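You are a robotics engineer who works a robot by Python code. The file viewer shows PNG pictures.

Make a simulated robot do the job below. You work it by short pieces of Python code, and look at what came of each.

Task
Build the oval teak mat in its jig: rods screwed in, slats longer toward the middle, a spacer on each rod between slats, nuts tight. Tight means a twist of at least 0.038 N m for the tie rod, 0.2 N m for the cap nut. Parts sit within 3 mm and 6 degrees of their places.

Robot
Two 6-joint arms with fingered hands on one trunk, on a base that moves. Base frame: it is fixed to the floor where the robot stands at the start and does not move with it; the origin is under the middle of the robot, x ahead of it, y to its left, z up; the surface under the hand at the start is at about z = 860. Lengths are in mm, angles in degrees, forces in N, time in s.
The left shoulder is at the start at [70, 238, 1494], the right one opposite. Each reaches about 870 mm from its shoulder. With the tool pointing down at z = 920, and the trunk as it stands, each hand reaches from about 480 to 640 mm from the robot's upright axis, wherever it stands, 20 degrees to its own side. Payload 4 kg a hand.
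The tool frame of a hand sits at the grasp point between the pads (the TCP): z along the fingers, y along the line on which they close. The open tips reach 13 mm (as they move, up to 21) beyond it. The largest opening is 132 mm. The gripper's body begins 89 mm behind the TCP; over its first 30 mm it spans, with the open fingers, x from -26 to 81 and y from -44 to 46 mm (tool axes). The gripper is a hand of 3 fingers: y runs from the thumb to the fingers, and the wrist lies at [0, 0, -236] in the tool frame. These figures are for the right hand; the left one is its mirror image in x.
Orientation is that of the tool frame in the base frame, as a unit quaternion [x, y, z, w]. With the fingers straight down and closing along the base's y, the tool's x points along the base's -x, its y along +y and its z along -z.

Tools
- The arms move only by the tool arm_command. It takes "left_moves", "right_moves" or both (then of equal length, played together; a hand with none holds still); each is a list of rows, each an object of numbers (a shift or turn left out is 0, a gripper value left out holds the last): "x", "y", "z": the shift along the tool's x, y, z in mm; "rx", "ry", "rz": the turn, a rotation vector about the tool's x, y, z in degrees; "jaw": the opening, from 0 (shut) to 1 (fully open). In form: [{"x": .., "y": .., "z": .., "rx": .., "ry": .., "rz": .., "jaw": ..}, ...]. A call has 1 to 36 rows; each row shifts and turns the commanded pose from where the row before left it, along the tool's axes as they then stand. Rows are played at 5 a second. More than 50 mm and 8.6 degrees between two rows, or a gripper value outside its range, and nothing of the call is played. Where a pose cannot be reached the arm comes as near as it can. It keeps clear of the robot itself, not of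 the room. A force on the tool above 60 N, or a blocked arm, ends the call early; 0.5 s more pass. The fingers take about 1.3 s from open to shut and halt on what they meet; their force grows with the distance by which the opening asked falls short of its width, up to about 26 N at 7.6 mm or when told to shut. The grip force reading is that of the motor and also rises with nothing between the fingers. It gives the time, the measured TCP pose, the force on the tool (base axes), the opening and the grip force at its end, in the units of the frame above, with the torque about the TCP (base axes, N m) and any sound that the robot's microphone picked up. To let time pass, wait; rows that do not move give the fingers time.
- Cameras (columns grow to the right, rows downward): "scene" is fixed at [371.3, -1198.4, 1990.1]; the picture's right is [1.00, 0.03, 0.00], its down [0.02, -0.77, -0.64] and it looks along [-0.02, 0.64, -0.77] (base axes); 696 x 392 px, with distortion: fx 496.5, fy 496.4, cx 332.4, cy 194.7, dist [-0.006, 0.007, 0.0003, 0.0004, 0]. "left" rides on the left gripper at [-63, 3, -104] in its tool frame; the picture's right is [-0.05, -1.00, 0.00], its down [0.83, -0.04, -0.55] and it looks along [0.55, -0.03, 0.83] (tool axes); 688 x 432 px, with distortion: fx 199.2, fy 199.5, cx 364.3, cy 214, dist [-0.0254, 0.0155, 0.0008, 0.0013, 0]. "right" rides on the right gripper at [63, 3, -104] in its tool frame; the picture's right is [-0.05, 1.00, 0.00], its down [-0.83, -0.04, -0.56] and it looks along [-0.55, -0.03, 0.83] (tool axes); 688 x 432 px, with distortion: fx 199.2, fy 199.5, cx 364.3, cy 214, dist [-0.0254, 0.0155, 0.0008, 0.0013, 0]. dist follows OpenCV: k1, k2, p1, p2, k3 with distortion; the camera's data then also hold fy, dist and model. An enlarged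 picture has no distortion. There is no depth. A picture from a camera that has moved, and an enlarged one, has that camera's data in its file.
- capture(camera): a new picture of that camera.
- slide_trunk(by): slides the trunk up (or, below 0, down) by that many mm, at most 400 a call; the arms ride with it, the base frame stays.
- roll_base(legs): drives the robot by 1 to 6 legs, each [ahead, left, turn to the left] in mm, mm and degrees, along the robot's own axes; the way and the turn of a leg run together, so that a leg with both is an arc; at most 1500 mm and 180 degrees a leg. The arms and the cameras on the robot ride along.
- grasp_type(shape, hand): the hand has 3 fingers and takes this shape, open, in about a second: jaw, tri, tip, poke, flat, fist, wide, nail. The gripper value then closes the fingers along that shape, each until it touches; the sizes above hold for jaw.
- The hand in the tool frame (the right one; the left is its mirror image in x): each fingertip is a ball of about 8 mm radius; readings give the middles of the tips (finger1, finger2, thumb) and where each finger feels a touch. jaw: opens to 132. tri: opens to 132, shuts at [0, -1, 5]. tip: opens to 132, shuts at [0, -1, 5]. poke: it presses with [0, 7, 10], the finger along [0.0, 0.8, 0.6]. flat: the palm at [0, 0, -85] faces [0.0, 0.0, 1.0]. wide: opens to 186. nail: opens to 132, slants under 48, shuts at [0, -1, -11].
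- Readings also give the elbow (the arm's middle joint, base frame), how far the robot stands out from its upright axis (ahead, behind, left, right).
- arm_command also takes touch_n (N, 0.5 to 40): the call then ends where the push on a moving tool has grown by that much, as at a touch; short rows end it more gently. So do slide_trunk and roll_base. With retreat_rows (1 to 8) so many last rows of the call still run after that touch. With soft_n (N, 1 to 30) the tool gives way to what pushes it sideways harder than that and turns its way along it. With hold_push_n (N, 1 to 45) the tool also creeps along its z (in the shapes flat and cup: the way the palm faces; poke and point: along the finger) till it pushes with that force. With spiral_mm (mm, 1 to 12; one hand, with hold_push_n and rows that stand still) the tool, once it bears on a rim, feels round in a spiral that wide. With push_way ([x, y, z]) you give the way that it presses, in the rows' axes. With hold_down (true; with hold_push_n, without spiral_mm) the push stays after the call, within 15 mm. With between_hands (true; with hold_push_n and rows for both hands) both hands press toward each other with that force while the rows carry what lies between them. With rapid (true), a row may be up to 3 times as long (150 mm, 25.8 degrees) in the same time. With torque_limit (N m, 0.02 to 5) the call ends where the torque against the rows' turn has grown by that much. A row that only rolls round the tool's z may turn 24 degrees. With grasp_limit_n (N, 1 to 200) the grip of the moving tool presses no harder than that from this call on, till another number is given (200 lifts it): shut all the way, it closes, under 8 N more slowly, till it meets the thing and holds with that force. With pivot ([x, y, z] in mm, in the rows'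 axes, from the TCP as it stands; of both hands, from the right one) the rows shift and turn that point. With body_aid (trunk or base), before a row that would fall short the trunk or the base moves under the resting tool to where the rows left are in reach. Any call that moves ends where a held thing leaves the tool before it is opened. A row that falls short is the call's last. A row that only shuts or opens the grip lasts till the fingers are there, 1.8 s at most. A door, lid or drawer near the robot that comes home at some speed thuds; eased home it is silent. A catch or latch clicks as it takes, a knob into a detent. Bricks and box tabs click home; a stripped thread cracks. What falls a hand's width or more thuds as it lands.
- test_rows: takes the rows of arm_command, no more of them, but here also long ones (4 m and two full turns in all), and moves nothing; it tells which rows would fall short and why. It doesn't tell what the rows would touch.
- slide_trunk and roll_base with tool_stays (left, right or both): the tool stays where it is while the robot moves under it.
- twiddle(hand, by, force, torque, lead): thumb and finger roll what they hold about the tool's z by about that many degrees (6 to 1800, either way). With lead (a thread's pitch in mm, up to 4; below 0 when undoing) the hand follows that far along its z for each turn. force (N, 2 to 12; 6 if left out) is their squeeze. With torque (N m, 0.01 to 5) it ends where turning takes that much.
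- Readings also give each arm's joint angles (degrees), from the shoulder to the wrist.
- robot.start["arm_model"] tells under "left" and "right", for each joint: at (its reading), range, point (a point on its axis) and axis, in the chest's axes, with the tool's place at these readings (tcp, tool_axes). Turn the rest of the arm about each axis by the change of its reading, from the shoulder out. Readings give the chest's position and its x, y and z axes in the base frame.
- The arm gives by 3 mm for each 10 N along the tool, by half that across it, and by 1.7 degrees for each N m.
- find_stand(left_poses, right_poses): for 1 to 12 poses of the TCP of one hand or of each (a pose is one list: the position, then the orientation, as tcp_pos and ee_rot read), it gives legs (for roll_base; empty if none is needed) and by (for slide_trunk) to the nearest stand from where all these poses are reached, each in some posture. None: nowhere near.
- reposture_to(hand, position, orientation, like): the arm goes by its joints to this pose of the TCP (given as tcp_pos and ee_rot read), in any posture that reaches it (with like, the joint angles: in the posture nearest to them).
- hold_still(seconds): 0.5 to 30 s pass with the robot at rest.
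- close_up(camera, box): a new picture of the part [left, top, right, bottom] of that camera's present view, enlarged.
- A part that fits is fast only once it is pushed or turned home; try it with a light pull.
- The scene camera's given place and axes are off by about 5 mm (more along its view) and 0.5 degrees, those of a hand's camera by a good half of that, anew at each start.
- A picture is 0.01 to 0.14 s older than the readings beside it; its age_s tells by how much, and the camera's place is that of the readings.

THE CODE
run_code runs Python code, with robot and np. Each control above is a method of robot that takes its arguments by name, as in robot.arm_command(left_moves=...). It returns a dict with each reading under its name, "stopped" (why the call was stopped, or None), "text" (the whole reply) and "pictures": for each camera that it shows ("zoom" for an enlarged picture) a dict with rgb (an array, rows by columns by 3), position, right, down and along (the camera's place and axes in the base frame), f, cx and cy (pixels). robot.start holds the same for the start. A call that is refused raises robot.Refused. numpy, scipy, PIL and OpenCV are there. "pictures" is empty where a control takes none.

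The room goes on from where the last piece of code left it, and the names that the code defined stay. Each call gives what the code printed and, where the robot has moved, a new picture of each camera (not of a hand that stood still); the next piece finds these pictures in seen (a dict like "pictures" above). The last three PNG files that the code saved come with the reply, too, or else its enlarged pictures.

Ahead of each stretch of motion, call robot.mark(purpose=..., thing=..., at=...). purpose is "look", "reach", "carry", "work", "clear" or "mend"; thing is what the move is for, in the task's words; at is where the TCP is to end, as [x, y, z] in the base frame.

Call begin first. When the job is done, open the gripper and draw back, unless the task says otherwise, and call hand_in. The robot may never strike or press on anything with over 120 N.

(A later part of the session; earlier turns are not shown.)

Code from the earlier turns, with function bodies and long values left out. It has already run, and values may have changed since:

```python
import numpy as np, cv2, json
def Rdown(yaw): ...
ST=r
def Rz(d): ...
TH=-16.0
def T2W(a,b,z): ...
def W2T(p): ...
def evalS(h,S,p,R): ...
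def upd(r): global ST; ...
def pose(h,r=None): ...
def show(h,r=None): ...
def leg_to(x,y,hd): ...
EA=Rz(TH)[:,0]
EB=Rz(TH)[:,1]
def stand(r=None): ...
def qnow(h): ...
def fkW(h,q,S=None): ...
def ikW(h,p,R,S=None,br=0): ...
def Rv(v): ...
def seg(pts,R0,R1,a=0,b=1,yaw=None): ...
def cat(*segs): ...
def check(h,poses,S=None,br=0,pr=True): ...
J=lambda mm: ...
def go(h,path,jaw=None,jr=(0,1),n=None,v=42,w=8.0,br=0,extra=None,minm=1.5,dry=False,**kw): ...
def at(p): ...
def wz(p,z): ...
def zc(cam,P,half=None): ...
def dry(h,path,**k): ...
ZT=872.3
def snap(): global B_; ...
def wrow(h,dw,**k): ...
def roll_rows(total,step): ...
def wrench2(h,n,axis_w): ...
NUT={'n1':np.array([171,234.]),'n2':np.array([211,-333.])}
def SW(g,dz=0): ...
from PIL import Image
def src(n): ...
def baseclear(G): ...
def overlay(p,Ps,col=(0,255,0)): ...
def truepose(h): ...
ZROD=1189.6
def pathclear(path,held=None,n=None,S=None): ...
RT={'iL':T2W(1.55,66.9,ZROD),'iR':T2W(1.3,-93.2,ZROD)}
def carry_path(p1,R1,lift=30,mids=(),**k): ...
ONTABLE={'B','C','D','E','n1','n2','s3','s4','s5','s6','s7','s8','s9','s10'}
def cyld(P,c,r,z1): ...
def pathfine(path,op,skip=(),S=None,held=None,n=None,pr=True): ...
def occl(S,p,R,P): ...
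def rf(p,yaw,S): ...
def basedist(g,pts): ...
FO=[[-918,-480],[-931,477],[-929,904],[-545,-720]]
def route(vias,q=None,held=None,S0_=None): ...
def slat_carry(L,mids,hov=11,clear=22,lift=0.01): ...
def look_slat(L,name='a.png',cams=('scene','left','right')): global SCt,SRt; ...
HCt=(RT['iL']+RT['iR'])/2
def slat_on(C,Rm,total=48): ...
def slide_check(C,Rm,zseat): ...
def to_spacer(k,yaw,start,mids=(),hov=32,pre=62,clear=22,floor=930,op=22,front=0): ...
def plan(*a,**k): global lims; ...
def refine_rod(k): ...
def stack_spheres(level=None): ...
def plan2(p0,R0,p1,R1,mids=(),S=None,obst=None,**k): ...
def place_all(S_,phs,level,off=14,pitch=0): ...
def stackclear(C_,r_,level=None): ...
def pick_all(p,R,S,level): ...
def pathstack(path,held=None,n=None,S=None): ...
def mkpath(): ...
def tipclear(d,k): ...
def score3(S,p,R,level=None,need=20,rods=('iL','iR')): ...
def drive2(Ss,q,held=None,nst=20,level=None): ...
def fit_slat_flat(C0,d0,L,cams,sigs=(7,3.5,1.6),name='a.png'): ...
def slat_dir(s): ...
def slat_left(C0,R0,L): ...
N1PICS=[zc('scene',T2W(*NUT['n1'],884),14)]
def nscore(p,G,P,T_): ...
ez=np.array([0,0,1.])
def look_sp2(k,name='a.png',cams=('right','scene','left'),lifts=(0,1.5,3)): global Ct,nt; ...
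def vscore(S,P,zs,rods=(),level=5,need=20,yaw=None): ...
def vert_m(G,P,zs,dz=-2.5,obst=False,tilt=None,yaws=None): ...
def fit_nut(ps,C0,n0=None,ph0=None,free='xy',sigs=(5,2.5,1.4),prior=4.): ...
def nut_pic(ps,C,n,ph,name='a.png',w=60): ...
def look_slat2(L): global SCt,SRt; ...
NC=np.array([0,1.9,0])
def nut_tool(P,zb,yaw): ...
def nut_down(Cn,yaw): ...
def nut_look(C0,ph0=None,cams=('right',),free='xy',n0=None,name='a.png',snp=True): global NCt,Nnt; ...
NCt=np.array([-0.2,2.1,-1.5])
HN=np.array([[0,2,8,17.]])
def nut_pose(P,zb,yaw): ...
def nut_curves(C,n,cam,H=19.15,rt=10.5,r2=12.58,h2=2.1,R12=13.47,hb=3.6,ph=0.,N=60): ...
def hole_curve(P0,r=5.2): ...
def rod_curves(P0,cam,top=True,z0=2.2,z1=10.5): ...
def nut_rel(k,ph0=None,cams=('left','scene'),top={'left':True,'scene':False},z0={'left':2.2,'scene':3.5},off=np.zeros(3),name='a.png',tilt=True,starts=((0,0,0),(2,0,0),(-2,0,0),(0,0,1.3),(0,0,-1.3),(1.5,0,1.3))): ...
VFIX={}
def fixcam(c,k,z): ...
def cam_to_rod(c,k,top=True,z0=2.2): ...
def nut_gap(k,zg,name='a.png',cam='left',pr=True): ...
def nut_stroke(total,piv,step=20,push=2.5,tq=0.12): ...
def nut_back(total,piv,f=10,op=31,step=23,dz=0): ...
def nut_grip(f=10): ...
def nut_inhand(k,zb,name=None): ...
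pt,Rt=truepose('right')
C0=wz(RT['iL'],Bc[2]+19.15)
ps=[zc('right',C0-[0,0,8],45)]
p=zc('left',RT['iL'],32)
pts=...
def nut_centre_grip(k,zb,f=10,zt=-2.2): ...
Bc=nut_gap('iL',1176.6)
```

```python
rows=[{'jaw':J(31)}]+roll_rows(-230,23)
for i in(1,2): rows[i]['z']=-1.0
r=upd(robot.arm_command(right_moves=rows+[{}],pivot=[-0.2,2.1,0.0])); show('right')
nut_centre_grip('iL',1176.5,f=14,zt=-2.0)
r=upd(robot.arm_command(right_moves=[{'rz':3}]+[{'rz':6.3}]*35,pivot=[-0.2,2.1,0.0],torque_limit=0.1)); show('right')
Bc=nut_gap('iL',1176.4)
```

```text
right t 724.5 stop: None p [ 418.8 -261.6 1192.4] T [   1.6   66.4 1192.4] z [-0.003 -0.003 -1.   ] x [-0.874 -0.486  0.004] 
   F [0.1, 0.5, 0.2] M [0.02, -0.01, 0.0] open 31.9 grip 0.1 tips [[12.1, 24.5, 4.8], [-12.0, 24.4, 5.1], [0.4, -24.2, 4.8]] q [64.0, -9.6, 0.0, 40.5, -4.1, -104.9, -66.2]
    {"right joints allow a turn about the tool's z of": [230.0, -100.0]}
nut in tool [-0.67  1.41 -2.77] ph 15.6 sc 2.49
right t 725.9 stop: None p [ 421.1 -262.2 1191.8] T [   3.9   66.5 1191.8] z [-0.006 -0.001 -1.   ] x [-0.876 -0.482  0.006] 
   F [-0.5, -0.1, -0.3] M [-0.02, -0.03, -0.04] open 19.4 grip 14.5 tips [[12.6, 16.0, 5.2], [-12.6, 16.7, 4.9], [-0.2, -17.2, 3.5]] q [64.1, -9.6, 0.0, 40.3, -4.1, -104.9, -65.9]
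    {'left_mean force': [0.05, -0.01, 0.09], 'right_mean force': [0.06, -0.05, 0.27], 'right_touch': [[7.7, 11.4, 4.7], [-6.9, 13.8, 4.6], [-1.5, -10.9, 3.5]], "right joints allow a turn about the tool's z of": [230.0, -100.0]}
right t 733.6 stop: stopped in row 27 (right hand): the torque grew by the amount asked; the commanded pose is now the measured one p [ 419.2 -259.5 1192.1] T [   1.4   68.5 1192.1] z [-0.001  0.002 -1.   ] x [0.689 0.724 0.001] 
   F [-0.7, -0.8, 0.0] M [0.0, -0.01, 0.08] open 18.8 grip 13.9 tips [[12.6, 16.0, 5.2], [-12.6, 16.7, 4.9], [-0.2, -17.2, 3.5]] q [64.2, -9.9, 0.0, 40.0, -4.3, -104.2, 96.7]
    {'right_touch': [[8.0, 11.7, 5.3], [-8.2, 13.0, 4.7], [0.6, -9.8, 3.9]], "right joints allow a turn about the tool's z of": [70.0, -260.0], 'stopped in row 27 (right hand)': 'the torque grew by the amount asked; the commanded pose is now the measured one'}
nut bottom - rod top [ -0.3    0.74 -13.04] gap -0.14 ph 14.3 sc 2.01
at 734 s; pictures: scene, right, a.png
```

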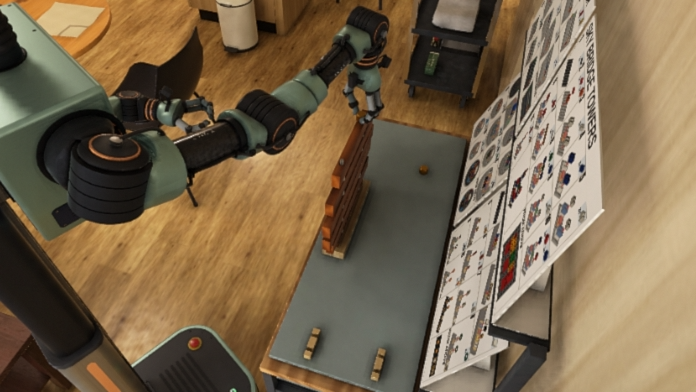

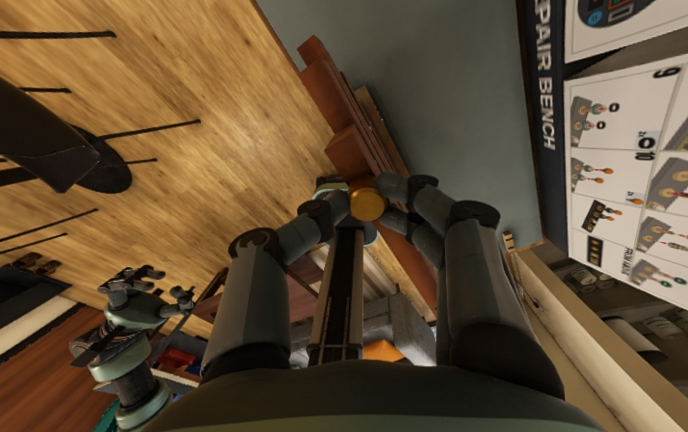

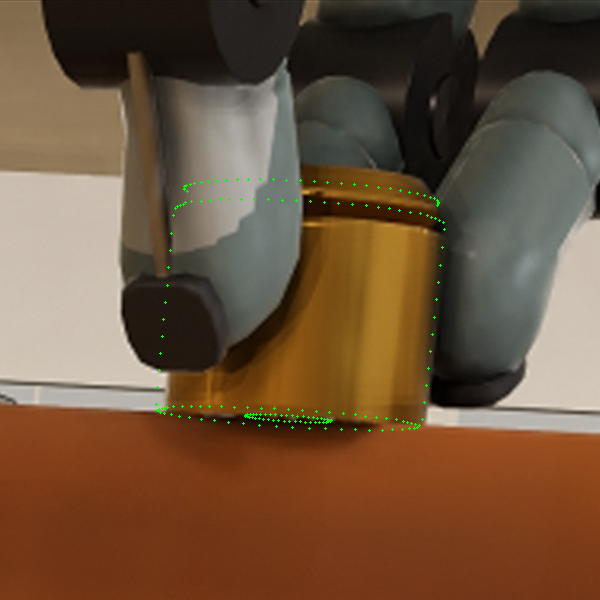

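```python
AX=RT['iL'].copy()
def nut_phase(k):
    snap(); pt,Rt=truepose('right'); C0=pt+Rt@np.r_[NCt[:2],-2.8]; p=zc('right',C0-[0,0,8],45)
    Cn,nn_,phn,sc=fit_nut([p],C0,ez,None,'xyz'); yaw=np.degrees(np.arctan2(Rt[1,0],Rt[0,0])); print('nut phase %.1f  hand yaw %.1f  rel %.1f sc %.2f'%(phn%30,yaw,(phn-yaw)%30,sc),(Rt.T@(Cn-pt)).round(1)); return p['rgb'][:,100:600]
ims=[nut_phase('iL')]
r=upd(robot.arm_command(right_moves=[{'jaw':0.0},{}],grasp_limit_n=22)); show('right'); M0=wrench2('right',3,pose('right')[0])
r=upd(robot.arm_command(right_moves=[{'rz':1.8}]*34,pivot=[-0.2,2.1,0.0],torque_limit=round(float(np.clip(0.27-M0,0.12,0.25)),3))); show('right')
M1=wrench2('right',5,pose('right')[0]); ims.append(nut_phase('iL')); Image.fromarray(np.hstack([a[:430] for a in ims])).save('a.png')
```

```text
nut phase 3.4  hand yaw 46.4  rel 17.0 sc 2.22 [-0.8  1.7 -1.9]
right t 734.2 stop: None p [ 419.2 -259.4 1191.9] T [   1.3   68.6 1191.9] z [-0.001  0.002 -1.   ] x [0.689 0.724 0.001] 
   F [-0.1, -0.1, -0.3] M [-0.04, -0.03, 0.04] open 18.8 grip 21.8 tips [[11.7, 14.8, 4.3], [-12.0, 16.2, 4.3], [-0.3, -16.0, 3.7]] q [64.3, -9.9, 0.0, 39.9, -4.3, -104.2, 96.7]
    {'left_mean force': [-0.16, 0.16, 0.18], 'right_mean force': [-0.34, -0.47, 0.2], 'right_touch': [[8.0, 10.8, 4.0], [-8.2, 12.7, 4.4], [0.0, -10.3, 3.2]], "right joints allow a turn about the tool's z of": [70.0, -260.0]}
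F [-0.11 -0.29 -0.27] M [-0.037 -0.01   0.03 ] Mz 0.030 +- 0.010
right t 744.4 stop: None p [ 421.6 -258.3 1192.2] T [   3.3   70.3 1192.2] z [ 0.     0.002 -1.   ] x [ 0.969 -0.246 -0.   ] 
   F [-0.8, -0.7, 0.6] M [0.0, 0.0, 0.26] open 18.6 grip 22.4 tips [[12.4, 14.2, 4.6], [-11.3, 16.3, 4.3], [-0.3, -16.0, 3.7]] q [65.1, -9.7, 0.0, 38.2, -4.0, -103.4, 157.4]
    {'right_touch': [[7.7, 11.4, 4.5], [-8.1, 11.7, 4.1], [0.5, -11.6, 2.6]], "right joints allow a turn about the tool's z of": [10.0, -330.0]}
F [-0.51 -0.32  0.01] M [-0.028  0.     0.286] Mz 0.286 +- 0.004
nut phase 17.8  hand yaw -14.4  rel 2.2 sc 2.23 [-1.3  1.8 -2.2]
at 747 s; pictures: scene, right, a.png
```

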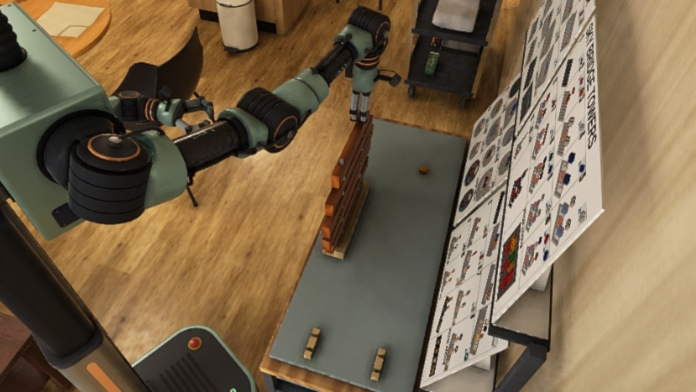

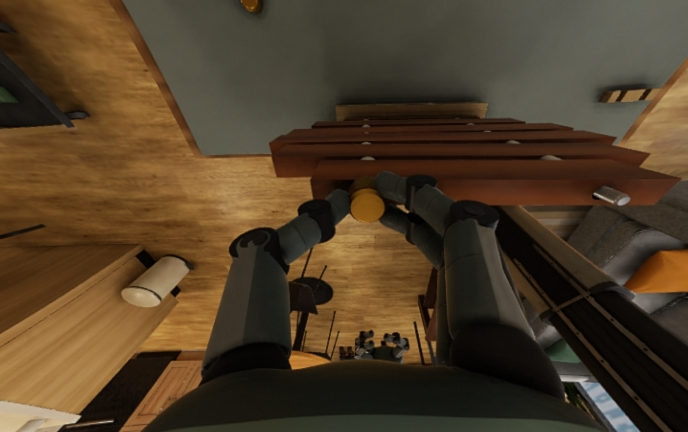

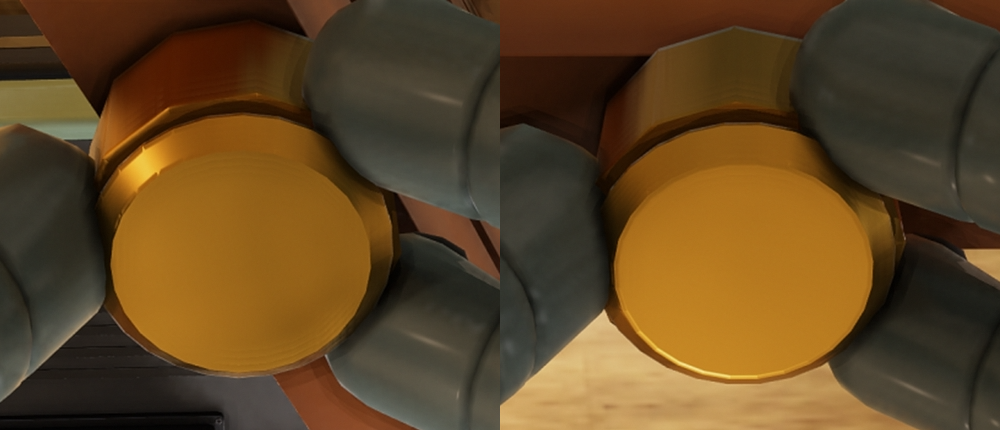

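```python
ps=N1PICS; Cn,nn_,phn,sc=max((fit_nut(ps,T2W(171+da,234+db,ZT+19.15),sigs=(7,3.5,1.5),prior=10) for da in(-4,0,4) for db in(-6,0,6)),key=lambda a:a[3]); print(W2T(Cn).round(2),phn,sc); NUT['n1']=tuple(W2T(Cn)[:2]); nut_pic(ps,Cn,nn_,phn)
S0=stand(); g0=np.r_[W2T(np.r_[S0[:2],0])[:2],S0[2]-TH]; P1=T2W(*NUT['n1'],0)
GA_=np.array([[a,b,p] for a in range(-800,-339,20) for b in range(-620,761,20) for p in range(-20,96,5)],float)
GA_=GA_[(baseclear(GA_)>45)&np.array([basedist(g,FO).min()>30 for g in GA_])]
mR=vert_m(GA_,RT['iR'],(1191,1217),dz=-4,yaws=(0,180)); m1=vert_m(GA_,P1,(889,930),dz=-4,obst=True,yaws=(90,270))
dist=lambda A,B:np.linalg.norm(A[...,:2]-B[...,:2],axis=-1)+3*np.abs(A[...,2]-B[...,2])
k=(np.minimum(mR,m1)>6); i=np.argsort(dist(GA_[k],g0))[:8]; print('single',[(GA_[k][a].astype(int).tolist(),float(mR[k][a].round(1)),float(m1[k][a].round(1)),int(dist(GA_[k][a],g0))) for a in i])
A_=GA_[m1>11]; B2=GA_[mR>7.5]; D_=dist(A_,g0)[:,None]+dist(A_[:,None],B2[None]); ii=np.dstack(np.unravel_index(np.argsort(D_,axis=None)[:400:25],D_.shape))[0]
for a,b in ii: print(A_[a],B2[b],D_[a,b].round())
```

```text
[171.62 234.4  891.45] 5.024926376254877 2.652016640347434
single [([-380, 540, -5], 6.3, 8.7, 1203), ([-380, 560, -5], 7.1, 7.6, 1223), ([-380, 580, -5], 8.0, 6.2, 1243), ([-340, 580, -10], 6.6, 12.4, 1262), ([-340, 600, -10], 6.2, 11.1, 1281), ([-360, 620, -5], 6.9, 9.7, 1285), ([-340, 620, -10], 6.2, 9.6, 1301), ([-360, 640, -5], 8.3, 7.6, 1304)]
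[-400. -180.   95.] [-500. -320.   70.] 634.0
[-420. -140.   95.] [-580. -180.   55.] 709.0
[-440. -120.   95.] [-560. -280.   65.] 733.0
[-420. -100.   90.] [-580.  -80.   45.] 745.0
[-440.  -40.   85.] [-580.  -80.   45.] 759.0
[-460.  -20.   85.] [-580.  -80.   45.] 767.0
[-420.  -40.   85.] [-580.  -80.   45.] 779.0
[-440. -120.   95.] [-660. -160.   55.] 787.0
[-380. -120.   95.] [-580. -280.   65.] 796.0
[-360. -100.   90.] [-560. -280.   65.] 803.0
[-380. -160.   95.] [-660. -160.   55.] 811.0
[-420.  -60.   90.] [-620. -120.   50.] 818.0
[-420.  -60.   90.] [-560. -280.   65.] 825.0
[-400. -100.   90.] [-460. -460.   85.] 831.0
[-380.  -80.   90.] [-620. -120.   50.] 837.0
[-400.  -60.   85.] [-660. -160.   55.] 845.0
at 747 s; pictures: a.png
```

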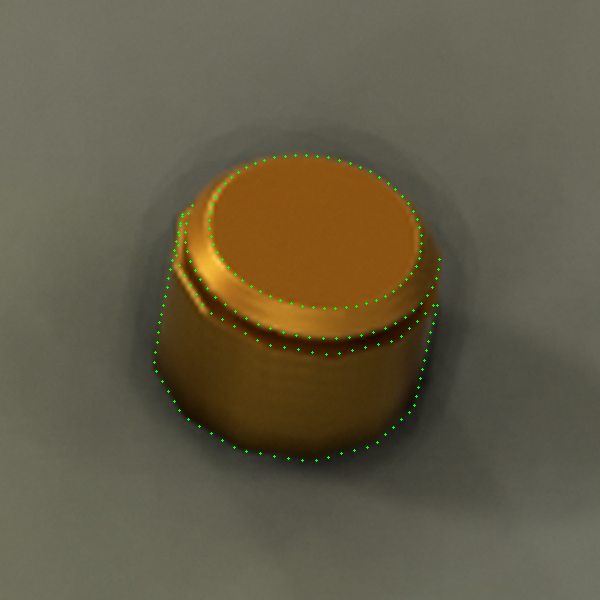

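```python
k=mR>5; G3=GA_[k]; rob=np.min([vert_m(G3+d,RT['iR'],(1191,1217),dz=-4,yaws=(0,180)) for d in([0,0,0],[7,0,0],[-7,0,0],[0,7,0],[0,-7,0],[0,0,0.7],[0,0,-0.7])],0)
B2=G3[rob>4]; rb=rob[rob>4]; A_=GA_[m1>11]; ma=m1[m1>11]; print(len(B2),len(A_))
D_=dist(A_,g0)[:,None]+dist(A_[:,None],B2[None]); bb=np.argsort(D_.min(0))[:14]
for b in bb:
    a=D_[:,b].argmin(); d=Rz(-B2[b][2])@np.r_[np.array([1.45,-93.05])-B2[b][:2],0]; print(A_[a],ma[a].round(1),B2[b],rb[b].round(1),'fw,right',d[0].round(),-d[1].round(),D_[a,b].round(),basedist(B2[b],FO).round())
```

```text
703 384
[-400. -180.   95.] 11.6 [-580. -280.   65.] 4.1 fw,right 415.0 448.0 683.0 [ 96. 528. 927. 153.]
[-400. -180.   95.] 11.6 [-500. -420.   80.] 4.3 fw,right 409.0 437.0 692.0 [ 166.  692. 1097.   68.]
[-400. -180.   95.] 11.6 [-560. -380.   75.] 4.8 fw,right 422.0 468.0 703.0 [  86.  629. 1037.   90.]
[-400. -180.   95.] 11.6 [-580. -380.   75.] 5.1 fw,right 428.0 487.0 716.0 [  66.  622. 1033.   84.]
[-400. -180.   95.] 11.6 [-600. -380.   75.] 5.4 fw,right 433.0 507.0 730.0 [  46.  615. 1029.   79.]
[-400. -180.   95.] 11.6 [-640. -220.   60.] 5.0 fw,right 431.0 492.0 736.0 [129. 451. 853. 203.]
[-440. -140.   95.] 11.9 [-620. -120.   50.] 4.1 fw,right 420.0 459.0 739.0 [232. 395. 769. 297.]
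[-440. -140.   95.] 11.9 [-660. -160.   55.] 5.0 fw,right 434.0 503.0 764.0 [175. 395. 791. 264.]
[-400. -180.   95.] 11.6 [-680. -260.   65.] 5.7 fw,right 439.0 547.0 768.0 [ 65. 471. 886. 173.]
[-420. -160.   95.] 11.6 [-680. -200.   60.] 4.1 fw,right 433.0 537.0 772.0 [126. 416. 824. 230.]
[-440. -140.   95.] 11.9 [-660. -100.   50.] 4.9 fw,right 430.0 502.0 782.0 [222. 354. 737. 325.]
[-400. -180.   95.] 11.6 [-700. -260.   65.] 5.1 fw,right 448.0 565.0 788.0 [ 57. 465. 883. 178.]
[-420. -160.   95.] 11.6 [-700. -200.   60.] 5.8 fw,right 443.0 554.0 792.0 [116. 409. 821. 235.]
[-400. -180.   95.] 11.6 [-720. -240.   65.] 5.3 fw,right 438.0 592.0 803.0 [ 66. 441. 860. 203.]
at 747 s; pictures: none, as the robot has not moved
```

```python
print(src('occl'))
B2=G3[rob>3.3]; rb=rob[rob>3.3]; oc=occl(SW(B2,-4),*nut_pose(RT['iR'],1195,300),RT['iR']+[0,0,10]); print(np.percentile(oc,[5,25,50,75]))
k=oc>8; B2=B2[k]; rb=rb[k]; oc=oc[k]
D_=dist(A_,g0)[:,None]+dist(A_[:,None],B2[None]); bb=np.argsort(D_.min(0))[:16]
for b in bb:
    a=D_[:,b].argmin(); d=Rz(-B2[b][2])@np.r_[np.array([1.45,-93.05])-B2[b][:2],0]; print(A_[a],ma[a].round(1),B2[b],rb[b].round(1),'oc',oc[b].round(),'fw,right',d[0].round(),-d[1].round(),D_[a,b].round(),basedist(B2[b],FO).round())
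```

```text
code172: def occl(S,p,R,P):
    q,m=evalS('right',S,p,R)[0]; C,r=armspheres('right',*fkWS('right',q,S)); C,r=C[:,18:],r[18:]
    d=P-SCAM; L=np.linalg.norm(d); d=d/L; t=np.clip((C-SCAM)@d,0,L); return (np.linalg.norm(C-SCAM-t[...,None]*d,axis=-1)-r).min(1)

[102.29962025 124.75787173 125.73861939 128.14157398]
[-420. -160.   95.] 11.6 [-560. -180.   55.] 3.3 oc 32.0 fw,right 393.0 410.0 666.0 [216. 468. 841. 238.]
[-400. -180.   95.] 11.6 [-560. -280.   65.] 3.7 oc 14.0 fw,right 407.0 430.0 666.0 [110. 538. 933. 159.]
[-400. -180.   95.] 11.6 [-580. -280.   65.] 4.1 oc 26.0 fw,right 415.0 448.0 683.0 [ 96. 528. 927. 153.]
[-420. -160.   95.] 11.6 [-580. -180.   55.] 3.7 oc 43.0 fw,right 405.0 426.0 686.0 [205. 455. 834. 236.]
[-400. -180.   95.] 11.6 [-600. -280.   65.] 4.0 oc 38.0 fw,right 424.0 466.0 701.0 [ 84. 519. 922. 150.]
[-400. -180.   95.] 11.6 [-620. -220.   60.] 3.8 oc 55.0 fw,right 421.0 475.0 716.0 [139. 460. 858. 201.]
[-400. -180.   95.] 11.6 [-580. -380.   75.] 5.1 oc 17.0 fw,right 428.0 487.0 716.0 [  66.  622. 1033.   84.]
[-400. -180.   95.] 11.6 [-620. -280.   65.] 3.6 oc 47.0 fw,right 432.0 484.0 719.0 [ 73. 511. 918. 148.]
[-440. -140.   95.] 11.9 [-580.  -80.   45.] 3.3 oc 64.0 fw,right 402.0 420.0 725.0 [287. 407. 755. 334.]
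[-400. -180.   95.] 11.6 [-600. -380.   75.] 5.4 oc 30.0 fw,right 433.0 507.0 730.0 [  46.  615. 1029.   79.]
[-400. -180.   95.] 11.6 [-640. -220.   60.] 5.0 oc 63.0 fw,right 431.0 492.0 736.0 [129. 451. 853. 203.]
[-440. -140.   95.] 11.9 [-620. -120.   50.] 4.1 oc 71.0 fw,right 420.0 459.0 739.0 [232. 395. 769. 297.]
[-400. -180.   95.] 11.6 [-660. -260.   65.] 3.5 oc 68.0 fw,right 431.0 529.0 749.0 [ 73. 478. 890. 169.]
[-400. -180.   95.] 11.6 [-660. -220.   60.] 3.6 oc 71.0 fw,right 441.0 509.0 755.0 [119. 443. 848. 206.]
[-400. -180.   95.] 11.6 [-600. -440.   80.] 3.8 oc 34.0 fw,right 446.0 532.0 760.0 [  71.  679. 1096.   31.]
[-440. -140.   95.] 11.9 [-660. -160.   55.] 5.0 oc 80.0 fw,right 434.0 503.0 764.0 [175. 395. 791. 264.]
at 747 s; pictures: none, as the robot has not moved
```

```python
_sc=stackclear
def stackclear(C_,r_,level=None):
    return np.minimum(_sc(C_,r_,level),cyld(C_,RT['iL'],13.5,1196)-r_)
bs=np.arange(-220,141,40); print(bs)
for psi in(60,70,80,90):
    for a0 in(-370,-410,-450):
        G=np.array([[a0,b,psi] for b in bs]); S_=SW(G,-4); p,R=nut_tool(P1,ZT,200); m=evalS('right',S_,p,R)[0][1]; o,cl=score3(S_,p,R,level=5)
        print(psi,a0,'base %3d'%baseclear(G).min(),' '.join('%3d/%3d'%(a,c) for a,c in zip(m,cl)))
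```

```text
[-220 -180 -140 -100  -60  -20   20   60  100  140]
60 -370 base  -4 -99/-99 -99/-99 -99/-99  12/-14  18/-34  22/-42  26/-41  30/-40  28/-33  25/-21
60 -410 base  35 -99/-99 -99/-99 -99/-99   2/ -6  13/-30  19/-35  23/-43  26/-44  26/-38  24/-26
60 -450 base  75 -99/-99 -99/-99 -99/-99 -99/-99   3/-12  12/-34  17/-44  21/-43  24/-42  23/-39
70 -370 base  10 -99/-99   1/ 11  13/ -8  20/-20  24/-28  28/-27  25/-16  23/  1  20/ 26  18/ 53
70 -410 base  50 -99/-99 -99/-99   5/ -5  14/-16  20/-24  24/-21  24/-13  22/  0  19/ 18  17/ 35
70 -450 base  90 -99/-99 -99/-99 -99/-99   6/-14  14/-28  19/-26  22/-21  21/-13  19/ -1  16/ 14
80 -370 base  32   3/ 15  14/  4  20/ -4  24/  0  23/ 12  21/ 32  18/ 58  16/ 84  13/ 87  11/ 87
80 -410 base  72 -99/-99   6/  0  15/ -2  20/  0  22/  6  20/ 23  17/ 46  15/ 64  12/ 83  10/ 87
80 -450 base 112 -99/-99 -99/-99   6/ -7  14/-12  19/ -3  19/  7  17/ 22  14/ 40  12/ 61  10/ 82
90 -370 base  60  13/ 19  19/ 20  20/ 35  18/ 57  16/ 86  14/ 87  11/ 87   9/ 87   6/ 87  -1/ 87
90 -410 base 100   4/  7  13/ 14  19/ 26  17/ 43  15/ 63  13/ 83  11/ 87   9/ 87   7/ 87   0/ 87
90 -450 base 140 -99/-99   4/  0  13/  3  17/ 17  15/ 35  13/ 56  11/ 78   9/ 87   7/ 87   4/ 87
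at 747 s; pictures: none, as the robot has not moved
```

```python
_ss=stack_spheres
def stack_spheres(level=None): return np.vstack([_ss(level),np.r_[wz(RT['iL'],1186),17]])
S1=SW([-400,-70,90],S0[3])[0]; p0,R0=pose('right'); Ph=p0+[0,0,38]; qh,mh=ikW('right',Ph,R0); print(qh.round(),mh.round(1),drive2([S0,S1],qh)); route([[-400,-70,90]],q=qh); print(leg_to(*S1[:3]))
pe,Re=fkW('right',qh,S1); print(W2T(pe).round(),np.degrees(np.arctan2(Re[1,0],Re[0,0])))
for y in range(0,360,30): print(y,ikW('right',*nut_tool(P1,ZT,y),S1)[0].round(),end=' | ')
S2=SW([-660,-160,55],S0[3])[0]; print()
for y in range(0,360,30): print(y,ikW('right',*nut_tool(RT['iR'],1200,y),S2)[0].round(),end=' | ')
```

```text
[  68.   -9.   38.   -3. -107.  157.] 8.1 [22. 20.]
[[-400, -70, 90]] floor [178. 455. 814.  37.] right [ 22. 258.  39.  52.   1.] left [401. 695. 395.  52.   1.]
[396.2, 50.3, 28.6]
[-258.  614. 1230.] 14.349934135148459
0 [-15.  49.  72.  54. -64. 149.] | 30 [-15.  49.  73.  54. -64. 120.] | 60 [-15.  49.  73.  54. -64.  90.] | 90 [-16.  49.  73.  54. -64.  60.] | 120 [-16.  49.  73.  54. -64.  30.] | 150 [-16.  49.  73.  54. -64.  -0.] | 180 [-16.  49.  73.  55. -64. -31.] | 210 [-16.  49.  72.  55. -64. -61.] | 240 [-15.  49.  72.  54. -64. -91.] | 270 [ -15.   49.   72.   54.  -64. -121.] | 300 [ -15.   49.   72.   54.  -64. -151.] | 330 [-15.  49.  72.  54. -64. 179.] | 
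0 [  13.   65.  101.   68. -108.  139.] | 30 [  13.   66.  101.   68. -107.  109.] | 60 [  13.   66.  101.   69. -107.   80.] | 90 [  12.   67.  101.   69. -107.   50.] | 120 [  12.   67.  101.   70. -106.   20.] | 150 [  12.   67.  101.   70. -106.  -11.] | 180 [  12.   67.  101.   69. -106.  -41.] | 210 [  13.   66.  100.   69. -107.  -71.] | 240 [  13.   66.  100.   69. -107. -101.] | 270 [  13.   65.  100.   68. -107. -131.] | 300 [  14.   65.  100.   68. -108. -161.] | 330 [  14.   65.  100.   68. -108.  169.] |
at 747 s; pictures: none, as the robot has not moved
```

```python
robot.mark(purpose='clear',thing='cap nut',at=at(Ph))
r=upd(robot.arm_command(right_moves=[{'jaw':J(33)}]+[wrow('right',[0,0,d]) for d in(7,12,12,7)])); show('right')
assert r['stopped'] is None and pose('right')[0][2]>1226
snap(); im1=cv2.resize(zc('left',RT['iL'],32)['rgb'],(688,420)); im2=cv2.resize(zc('scene',RT['iL'],32)['rgb'],(688,420)); Image.fromarray(np.hstack([im1,im2])).save('a.png')
print(drive2([stand(),S1],qnow('right')))
robot.mark(purpose='reach',thing='cap nut',at=at(nut_tool(P1,ZT,200)[0]))
r=upd(robot.roll_base(legs=[leg_to(*S1[:3])])); S=stand(); print(r['stopped'],r.get('cut short'),W2T(np.r_[S[:2],0]).round(1),S[2]-TH,S[3]); show('right')
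pgN,RgN=nut_tool(P1,ZT,200); pe,Re=pose('right')
path=cat(plan2(pe,Re,pgN+[0,0,70],RgN,[T2W(0,430,1100)],clear=40,floor=935),seg([pgN+[0,0,70],pgN+[0,0,36]],RgN,RgN)); ps=pathclear(path); pathstack(path); pathfine(path,33,('n1',)); dry('right',path)
q,m=check('right',ps); print(q[:,5].round())
```

```text
right t 749.1 stop: None p [ 422.  -258.1 1230.7] T [   3.7   70.6 1230.7] z [-0.002  0.002 -1.   ] x [ 0.967 -0.256 -0.002] 
   F [0.0, -0.2, -0.2] M [-0.02, 0.0, -0.01] open 34.4 grip 0.1 tips [[11.8, 25.3, 4.9], [-12.1, 25.6, 4.3], [-0.9, -24.6, 4.8]] q [67.9, -9.7, 0.0, 39.8, -3.6, -107.8, 157.9]
    {"right joints allow a turn about the tool's z of": [10.0, -330.0]}
[26. 24.]
None None [-394.8  -73.4    0. ] 89.4 -4.800000000000182
right t 752.3 stop: None p [ 329.7  333.5 1229.4] T [-248.1  613.9 1229.4] z [-0.004  0.002 -1.   ] x [ 0.973  0.23  -0.004] 
   F [-0.2, -0.1, -0.3] M [0.01, 0.01, -0.04] open 34.4 grip 0.1 tips [[11.8, 25.3, 4.9], [-12.1, 25.6, 4.3], [-0.9, -24.6, 4.8]] q [68.1, -9.7, 0.0, 39.6, -3.6, -107.7, 157.9]
   plan len 642 rot 195 floor 42.5 back 80 obst 39.9 zmax 1229 m 5.0 cost 24.4
   plan len 642 rot 195 floor 43.0 back 80 obst 39.9 zmax 1229 m 5.0 cost 24.4
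right 28 rows; min margin 5.0 at 6 [  48.   11.   62.   29. -110.  108.] max joint step 8.9 end [-19.  55.  81.  58. -66. -45.]
rod clear [269. 261. 244. 226. 208. 192. 171. 149. 129. 111.  94.  79.  67.  57.  52.  50.  51.  56.  64.  74.  85.  99. 111. 121. 132. 140. 117. 102.]
tcp [[-241, 612, 1225], [-208, 601, 1204], [-169, 581, 1182], [-131, 557, 1161], [-92, 529, 1143], [-52, 498, 1126], [-13, 465, 1109], [24, 429, 1092], [57, 393, 1073], [86, 356, 1051], [112, 320, 1027], [136, 285, 1001], [159, 251, 974], [173, 233, 938]]
stack clear [261. 253. 235. 216. 195. 171. 149. 127. 108.  91.  76.  64.  55.  48.  42.  41.  42.  47.  54.  64.  76.  89. 100.  99.  87.  87.  88.  88.]
stack:473 stack:458 stack:439 stack:421 stack:404 stack:387 stack:372 stack:358 shelf:336 shelf:313 shelf:290 shelf:269 shelf:248 shelf:229 shelf:212 shelf:197 shelf:184 shelf:173 stack:162 stack:149 stack:140 stack:136 stack:136 stack:131 stack:111 stack:95 stack:87 stack:87 back:79 back:76
every row is in reach
right 28 rows; min margin 5.0 at 6 [  48.   11.   62.   29. -110.  108.] max joint step 8.9 end [-19.  55.  81.  58. -66. -45.]
[155. 148. 140. 132. 124. 116. 108. 100.  92.  83.  74.  66.  57.  48.  39.  30.  22.  14.   6.  -2.  -9. -16. -22. -28. -34. -39. -43. -45.]
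at 752 s; pictures: scene, right, left, a.png
```

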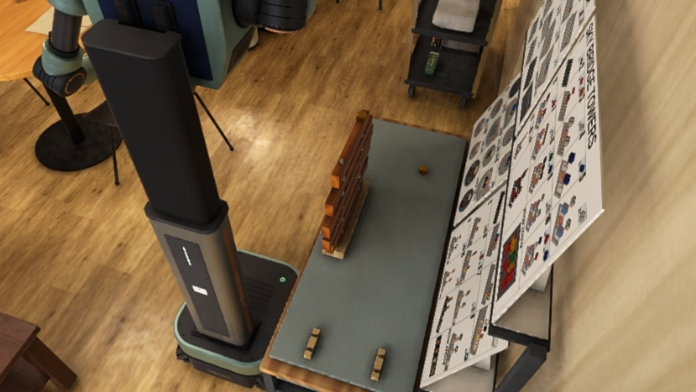

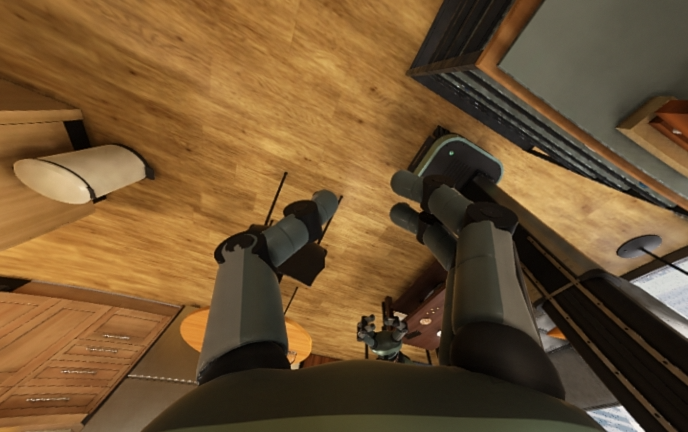

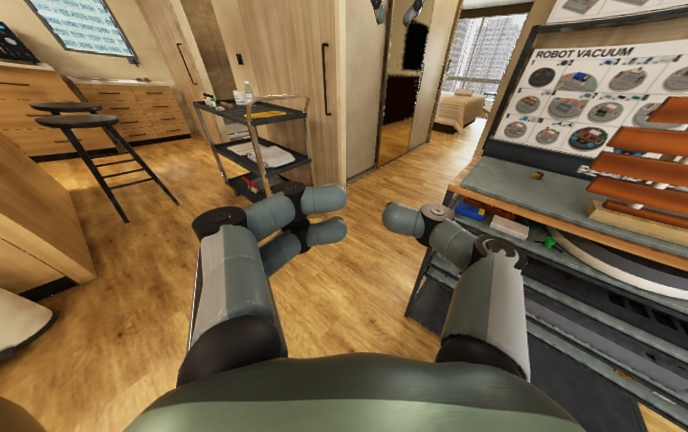

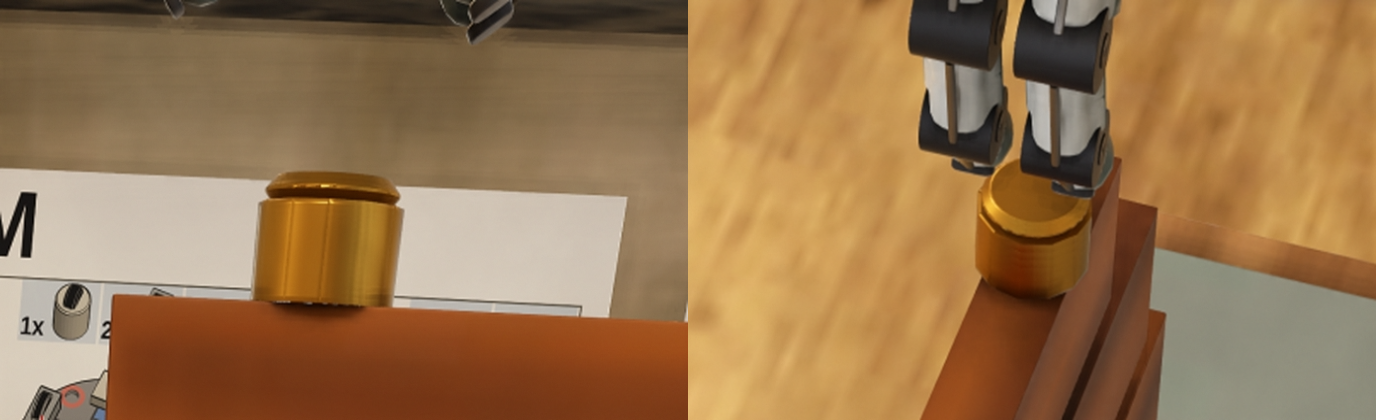

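```python
r=go('right',path,v=40,extra=[{}])
Cn0=wz(P1,ZT+19.15); Cn,nn_,phn=nut_look(Cn0); pt,Rt=truepose('right'); print(W2T(pt))
```

```text
right 28 rows; min margin 5.0 at 6 [  48.   12.   62.   29. -110.  108.] max joint step 8.9 end [-19.  55.  81.  58. -66. -45.]
right t 759.1 stop: None p [ 628.3 -152.5  924.5] T [172.9 229.  924.5] z [-0.003  0.004 -1.   ] x [-0.94  -0.341  0.001] 
   F [-0.3, 0.6, -0.2] M [-0.03, 0.0, 0.02] open 34.4 grip 0.1 tips [[11.8, 25.3, 4.9], [-12.1, 25.6, 4.3], [-0.9, -24.6, 4.8]] q [-20.7, 55.5, 0.0, 81.7, 58.8, -64.7, -44.4]
    {"right joints allow a turn about the tool's z of": [210.0, -120.0]}
   err [ 0.1 -3.8 -0.3] [ 0.16  0.2  -0.08]
nut top [172.03 234.45 891.45] axis [0. 0. 1.] ph 6.1 sc 2.46 in tool [-1.76  4.61 32.69] [ 0.006  0.002 -1.   ]
[173.50400666 229.73708013 924.1408425 ]
at 759 s; pictures: scene, right, a.png
```

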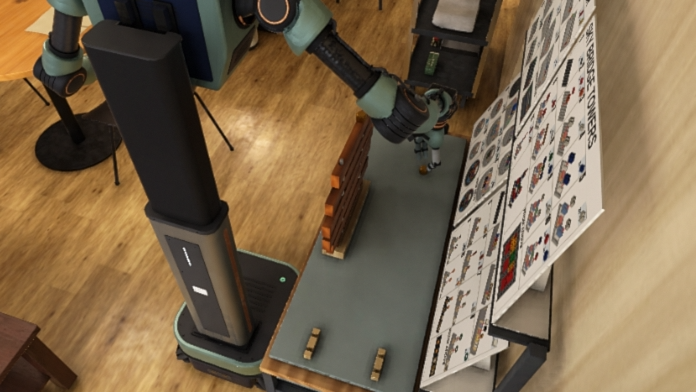

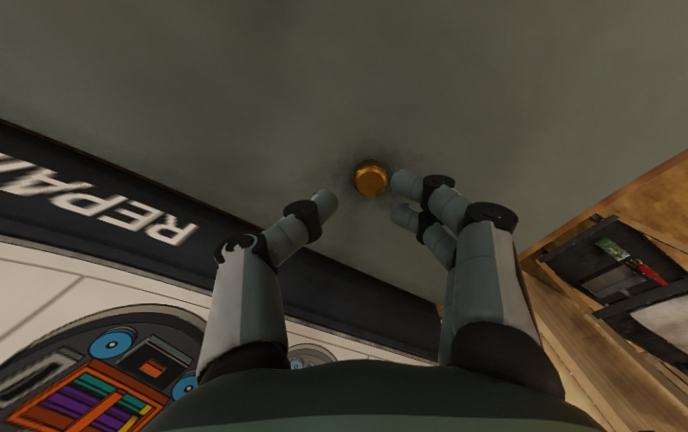

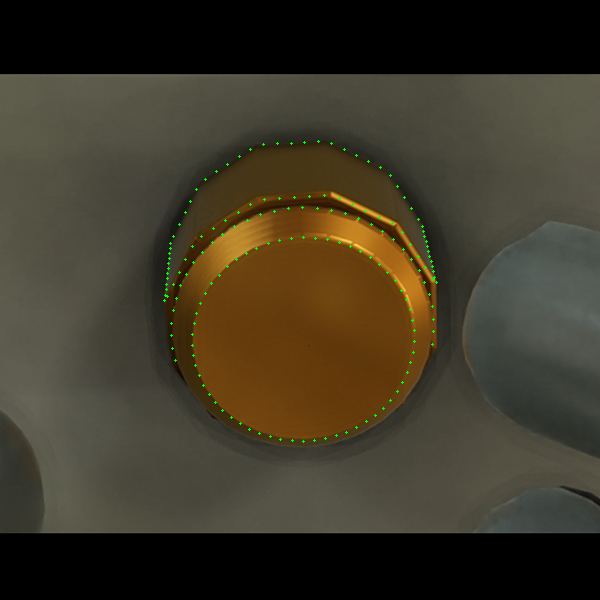

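```python
nut_down(Cn+[0,0,0],201)
Cn,nn_,phn=nut_look(Cn,phn)
if np.linalg.norm(NCt[:2]-NC[:2])<2.8:
    r=upd(robot.arm_command(right_moves=[{'jaw':0.0},{},{}],grasp_limit_n=10)); show('right')
    Cn,nn_,phn=nut_look(Cn,phn,free='all'); ONTABLE.discard('n1')
S1=stand(); p0,R0=pose('right')
for g2 in([-660,-160,55],[-640,-220,60],[-660,-100,50],[-700,-200,60],[-690,-130,53]):
    S2=SW(g2,S1[3])[0]; print(g2,np.round([vert_m(np.array([g2])+d,RT['iR'],(1191,1217),dz=-4,yaws=(300,))[0] for d in([0,0,0],[10,0,0],[-10,0,0],[0,10,0],[0,-10,0],[0,0,1],[0,0,-1])],1))
    for Pm in(T2W(60,300,1000),T2W(0,320,1080),T2W(-60,330,1100),T2W(-60,400,1100)):
        qh,mh=ikW('right',Pm,Rdown(250)); print('   ',W2T(Pm).round(),mh.round(1),drive2([S1,S2],qh,HN),W2T(fkW('right',qh,S2)[0]).round())
```

```text
right 6 rows; min margin 14.1 at 0 [-19.  54.  79.  58. -65. -46.] max joint step 1.8 end [-14.  47.  72.  52. -65. -52.]
right t 760.8 stop: None p [ 628.6 -146.8  891.6] T [171.6 234.6 891.6] z [ 0.007 -0.003 -1.   ] x [-0.934 -0.358 -0.005] 
   F [1.0, 0.5, -0.2] M [0.01, -0.06, -0.03] open 34.4 grip 0.1 tips [[11.8, 25.3, 4.9], [-12.1, 25.6, 4.3], [-0.9, -24.6, 4.8]] q [-15.0, 48.3, 0.0, 74.8, 52.1, -65.0, -49.9]
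    {'left_mean force': [0.21, -0.17, 0.18], 'right_mean force': [0.03, 0.37, 0.03], "right joints allow a turn about the tool's z of": [220.0, -120.0]}
nut top [170.88 234.38 891.45] axis [0. 0. 1.] ph 6.4 sc 2.45 in tool [ 0.73  0.57 -1.32] [-0.007 -0.006 -1.   ]
right t 762.5 stop: None p [ 628.6 -147.   891.6] T [171.6 234.4 891.6] z [ 0.007 -0.003 -1.   ] x [-0.934 -0.358 -0.005] 
   F [-0.3, -0.7, 0.5] M [-0.02, 0.03, 0.0] open 20.0 grip 7.5 tips [[11.9, 17.3, 5.6], [-11.9, 15.8, 5.5], [0.5, -17.3, 4.5]] q [-15.0, 48.3, 0.0, 74.8, 52.1, -65.0, -49.9]
    {'left_mean force': [0.13, -0.3, 0.03], 'right_mean force': [0.06, -0.17, -0.06], 'right_touch': [[7.3, 13.0, 5.7], [-7.3, 10.6, 4.1], [0.9, -11.0, 4.1]], "right joints allow a turn about the tool's z of": [220.0, -120.0]}
nut top [171.35 234.99 890.15] axis [-0.02   0.006  1.   ] ph 6.7 sc 2.33 in tool [-0.07  0.96  0.09] [ 0.006  0.011 -1.   ]
[-660, -160, 55] [8.  7.  6.5 5.3 4.3 5.  3.9]
    [  60.  300. 1000.] 17.7 [-21. -40.] [ -74. -109. 1000.]
    [   0.  320. 1080.] 10.4 [-10. -21.] [-112.  -58. 1080.]
    [ -60.  330. 1100.] -2.9 [-29. -38.] [-156.  -16. 1100.]
    [ -60.  400. 1100.] -3.3 [ 4. -7.] [-116.   41. 1100.]
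[-640, -220, 60] [7.8 7.1 7.1 4.8 4.1 4.6 3.9]
    [  60.  300. 1000.] 17.7 [-21. -40.] [ -61. -118. 1000.]
    [   0.  320. 1080.] 10.4 [-11. -22.] [-103.  -71. 1080.]
    [ -60.  330. 1100.] -2.9 [-29. -38.] [-150.  -33. 1100.]
    [ -60.  400. 1100.] -3.3 [ 3. -7.] [-116.   28. 1100.]
[-660, -100, 50] [6.1 5.7 3.7 4.3 5.4 3.7 4.3]
    [  60.  300. 1000.] 17.7 [-28. -40.] [ -72. -100. 1000.]
    [   0.  320. 1080.] 10.4 [-11. -22.] [-105.  -47. 1080.]
    [ -60.  330. 1100.] -2.9 [-29. -38.] [-145.   -1. 1100.]
    [ -60.  400. 1100.] -3.3 [ 4. -6.] [-101.   53. 1100.]
[-700, -200, 60] [5.6 7.3 3.2 6.1 4.8 5.8 4.1]
    [  60.  300. 1000.] 17.7 [-21. -39.] [-121.  -98. 1000.]
    [   0.  320. 1080.] 10.4 [  6. -17.] [-163.  -51. 1080.]
    [ -60.  330. 1100.] -2.9 [-29. -38.] [-210.  -13. 1100.]
    [ -60.  400. 1100.] -3.3 [ 6. -4.] [-176.   48. 1100.]
[-690, -130, 53] [ 2.   4.5 -0.4  2.7  1.3  3.7  0.4]
    [  60.  300. 1000.] 17.7 [-25. -37.] [-102.  -99. 1000.]
    [   0.  320. 1080.] 10.4 [ -5. -19.] [-139.  -48. 1080.]
    [ -60.  330. 1100.] -2.9 [-29. -38.] [-181.   -4. 1100.]
    [ -60.  400. 1100.] -3.3 [ 5. -5.] [-140.   52. 1100.]
at 763 s; pictures: scene, right, a.png
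```

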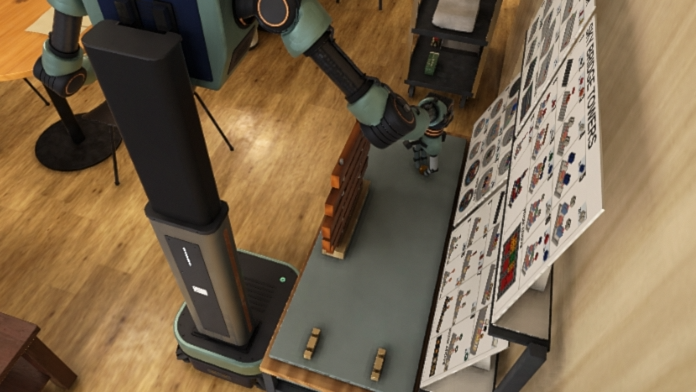

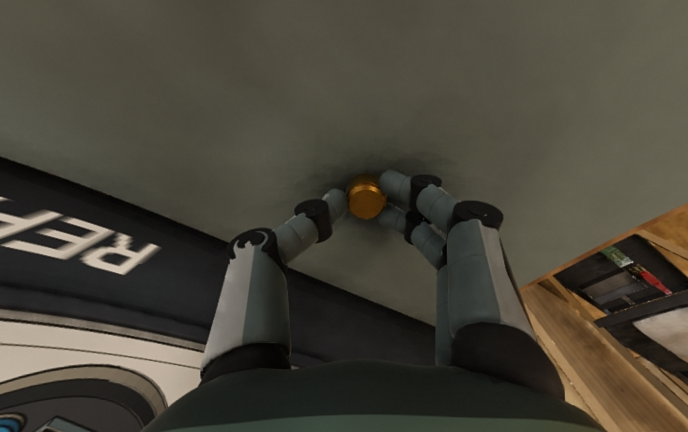

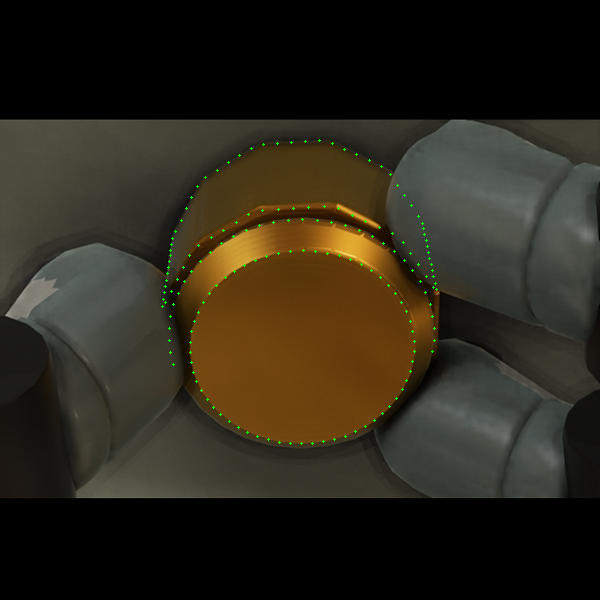

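```python
NCt=np.array([-0.1,1.1,-0.2]); Nnt=np.array([0,0,-1.])
S2=SW([-657,-160,55],S1[3])[0]; p1,R1=nut_pose(RT['iR'],ZROD+10,300); print(ikW('right',p1,R1,S2))
best=[]
for dx in(-30,-15,0,15):
    for dy in(-15,0,15,30):
        for lean in(0,4,8):
            for ld in(0,45,90,135):
                R=Rv(Rz(TH+ld+90)@[1,0,0]*-lean)@R1; p=p1+Rz(TH)@[dx,dy,24]; qh,mh=ikW('right',p,R,S2)
                if mh>4.5: best.append((np.hypot(dx,dy)+lean*4-mh*3,dx,dy,lean,ld,mh,qh))
best.sort(key=lambda a:a[0])
for b in best[:6]: print(np.round(b[:6],1),b[6].round(),drive2([S1,S2],b[6],HN))
qh=best[0][6]; Ph,Rh=fkW('right',qh,S1); print(W2T(Ph).round()); route([[-657,-160,55]],q=qh,held=HN)
path=carry_path(Ph,Rh,lift=30,held=HN,clear=35); ps=pathclear(path,HN); pathstack(path,HN); pathfine(path,20,held=HN); dry('right',path)
```

```text
(array([  12.61323301,   66.09063016,  101.0499823 ,   68.86771839, -106.9876558 , -160.42039063]), np.float64(7.954684918145965))
[-15.2   0.    0.    0.    0.    5.1] [  16.   67.  101.   70. -110. -160.] [24. 41.]
[-15.2   0.    0.    0.   45.    5.1] [  16.   67.  101.   70. -110. -160.] [24. 41.]
[-15.2   0.    0.    0.   90.    5.1] [  16.   67.  101.   70. -110. -160.] [24. 41.]
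[-15.2   0.    0.    0.  135.    5.1] [  16.   67.  101.   70. -110. -160.] [24. 41.]
[ -2.7 -15.    0.    0.    0.    5.9] [  12.   70.  105.   74. -107. -156.] [26. 41.]
[ -2.7 -15.    0.    0.   45.    5.9] [  12.   70.  105.   74. -107. -156.] [26. 41.]
[ 111.  355. 1243.]
[[-657, -160, 55]] floor [177. 396. 792. 262.] right [ 24. 162.  41.  83.   1.] left [615. 837. 571.  83.   1.]
   plan len 350 rot 134 floor 32.1 back 74 obst 82.9 zmax 1243 m 4.6 cost 16.8
right 20 rows; min margin 4.6 at 10 [  -9.   73.   98.   72.  -88. -102.] max joint step 7.6 end [  16.   67.  101.   70. -110. -160.]
rod clear [ 83. 109. 131. 147. 160. 170. 177. 186. 191. 194. 196. 195. 194. 192. 189. 186. 182. 178. 175. 173.]
tcp [[172, 234, 908], [167, 246, 972], [158, 258, 1021], [152, 272, 1057], [147, 289, 1088], [141, 305, 1117], [134, 319, 1147], [125, 331, 1179], [117, 342, 1211], [112, 352, 1238]]
stack clear [ 79.  88.  91.  99. 107. 115. 121. 125. 130. 136. 143. 152. 159. 167. 175. 177. 173. 169. 166. 164.]
back:76 back:77 back:84 stack:91 stack:94 stack:101 stack:106 stack:110 stack:116 stack:123 stack:125 stack:128 stack:132 stack:136 stack:141 stack:146 stack:151 stack:155 shelf:155 shelf:153 shelf:151 shelf:150 shelf:149 shelf:148 shelf:147 shelf:147 shelf:146 shelf:145 shelf:145 shelf:144
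every row is in reach
at 763 s; pictures: scene
```

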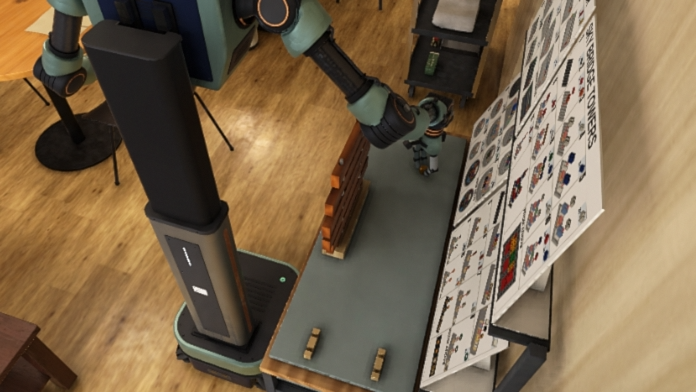

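```python
robot.mark(purpose='carry',thing='cap nut',at=at(nut_pose(RT['iR'],1181,300)[0]))
r=go('right',path,v=36); assert r['stopped'] is None and pose('right')[0][2]>Ph[2]-4 and r['right_opening']>17
print(drive2([stand(),S2],qnow('right'),HN),leg_to(*S2[:3]))
r=upd(robot.roll_base(legs=[leg_to(*S2[:3])])); S=stand(); print(r['stopped'],r.get('cut short'),W2T(np.r_[S[:2],0]).round(1),S[2]-TH,S[3]); show('right')
print([ikW('right',*nut_pose(RT['iR'],z,300))[1].round(1) for z in(1202,1190,1181,1176)],ikW('right',*nut_pose(RT['iR'],1181,300))[0].round())
snap(); VFIX.clear()
ims=[cv2.resize(zc(c,P_,h)['rgb'],(688,420)) for c,P_,h in(('right',RT['iR']+[0,0,5],60),('left',RT['iR']+[0,0,25],28),('scene',RT['iR']+[0,0,25],34),('left',HCt-[0,0,60],90))]
Image.fromarray(np.vstack([np.hstack(ims[:2]),np.hstack(ims[2:])])).save('a.png')
```

```text
right 20 rows; min margin 4.6 at 10 [  -9.   73.   98.   72.  -88. -101.] max joint step 7.7 end [  16.   67.  101.   70. -110. -160.]
right t 766.9 stop: None p [ 605.4  -17.3 1240.1] T [ 113.6  352.7 1240.1] z [-0.005  0.005 -1.   ] x [ 0.901 -0.433 -0.007] 
   F [-0.7, -0.1, -0.7] M [0.01, -0.01, -0.03] open 18.5 grip 9.5 tips [[11.9, 17.3, 5.6], [-11.9, 15.8, 5.5], [-0.4, -17.1, 3.1]] q [13.8, 69.9, 0.0, 102.5, 73.5, -107.5, -158.7]
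    {'right_touch': [[7.0, 12.8, 4.4], [-8.4, 10.4, 4.5], [0.4, -11.1, 3.6]], "right joints allow a turn about the tool's z of": [330.0, -10.0]}
   err [ 2.6 -2.3 -2.4] [ 0.21  0.36 -0.05]
[27. 44.] [-165.1, 226.6, -34.4]
None None [-658.2 -154.4    0. ] 54.5 -4.7000000000000455
right t 769.5 stop: None p [ 371.9 -419.5 1242.3] T [  -0.   -98.3 1242.3] z [ 0.003  0.005 -1.   ] x [ 0.494 -0.87  -0.003] 
   F [-0.4, 0.6, -0.1] M [0.05, -0.02, 0.0] open 18.3 grip 9.6 tips [[11.9, 17.3, 5.6], [-12.2, 15.1, 4.4], [-0.4, -17.1, 3.1]] q [13.8, 69.9, 0.0, 102.5, 73.5, -107.4, -158.5]
    {'right_touch': [[6.9, 12.6, 4.2], [-8.0, 10.8, 4.1], [0.0, -11.0, 4.1]]}
[np.float64(7.3), np.float64(8.3), np.float64(8.6), np.float64(8.7)] [  11.   65.  100.   67. -105. -162.]
at 770 s; pictures: scene, right, left, a.png
```

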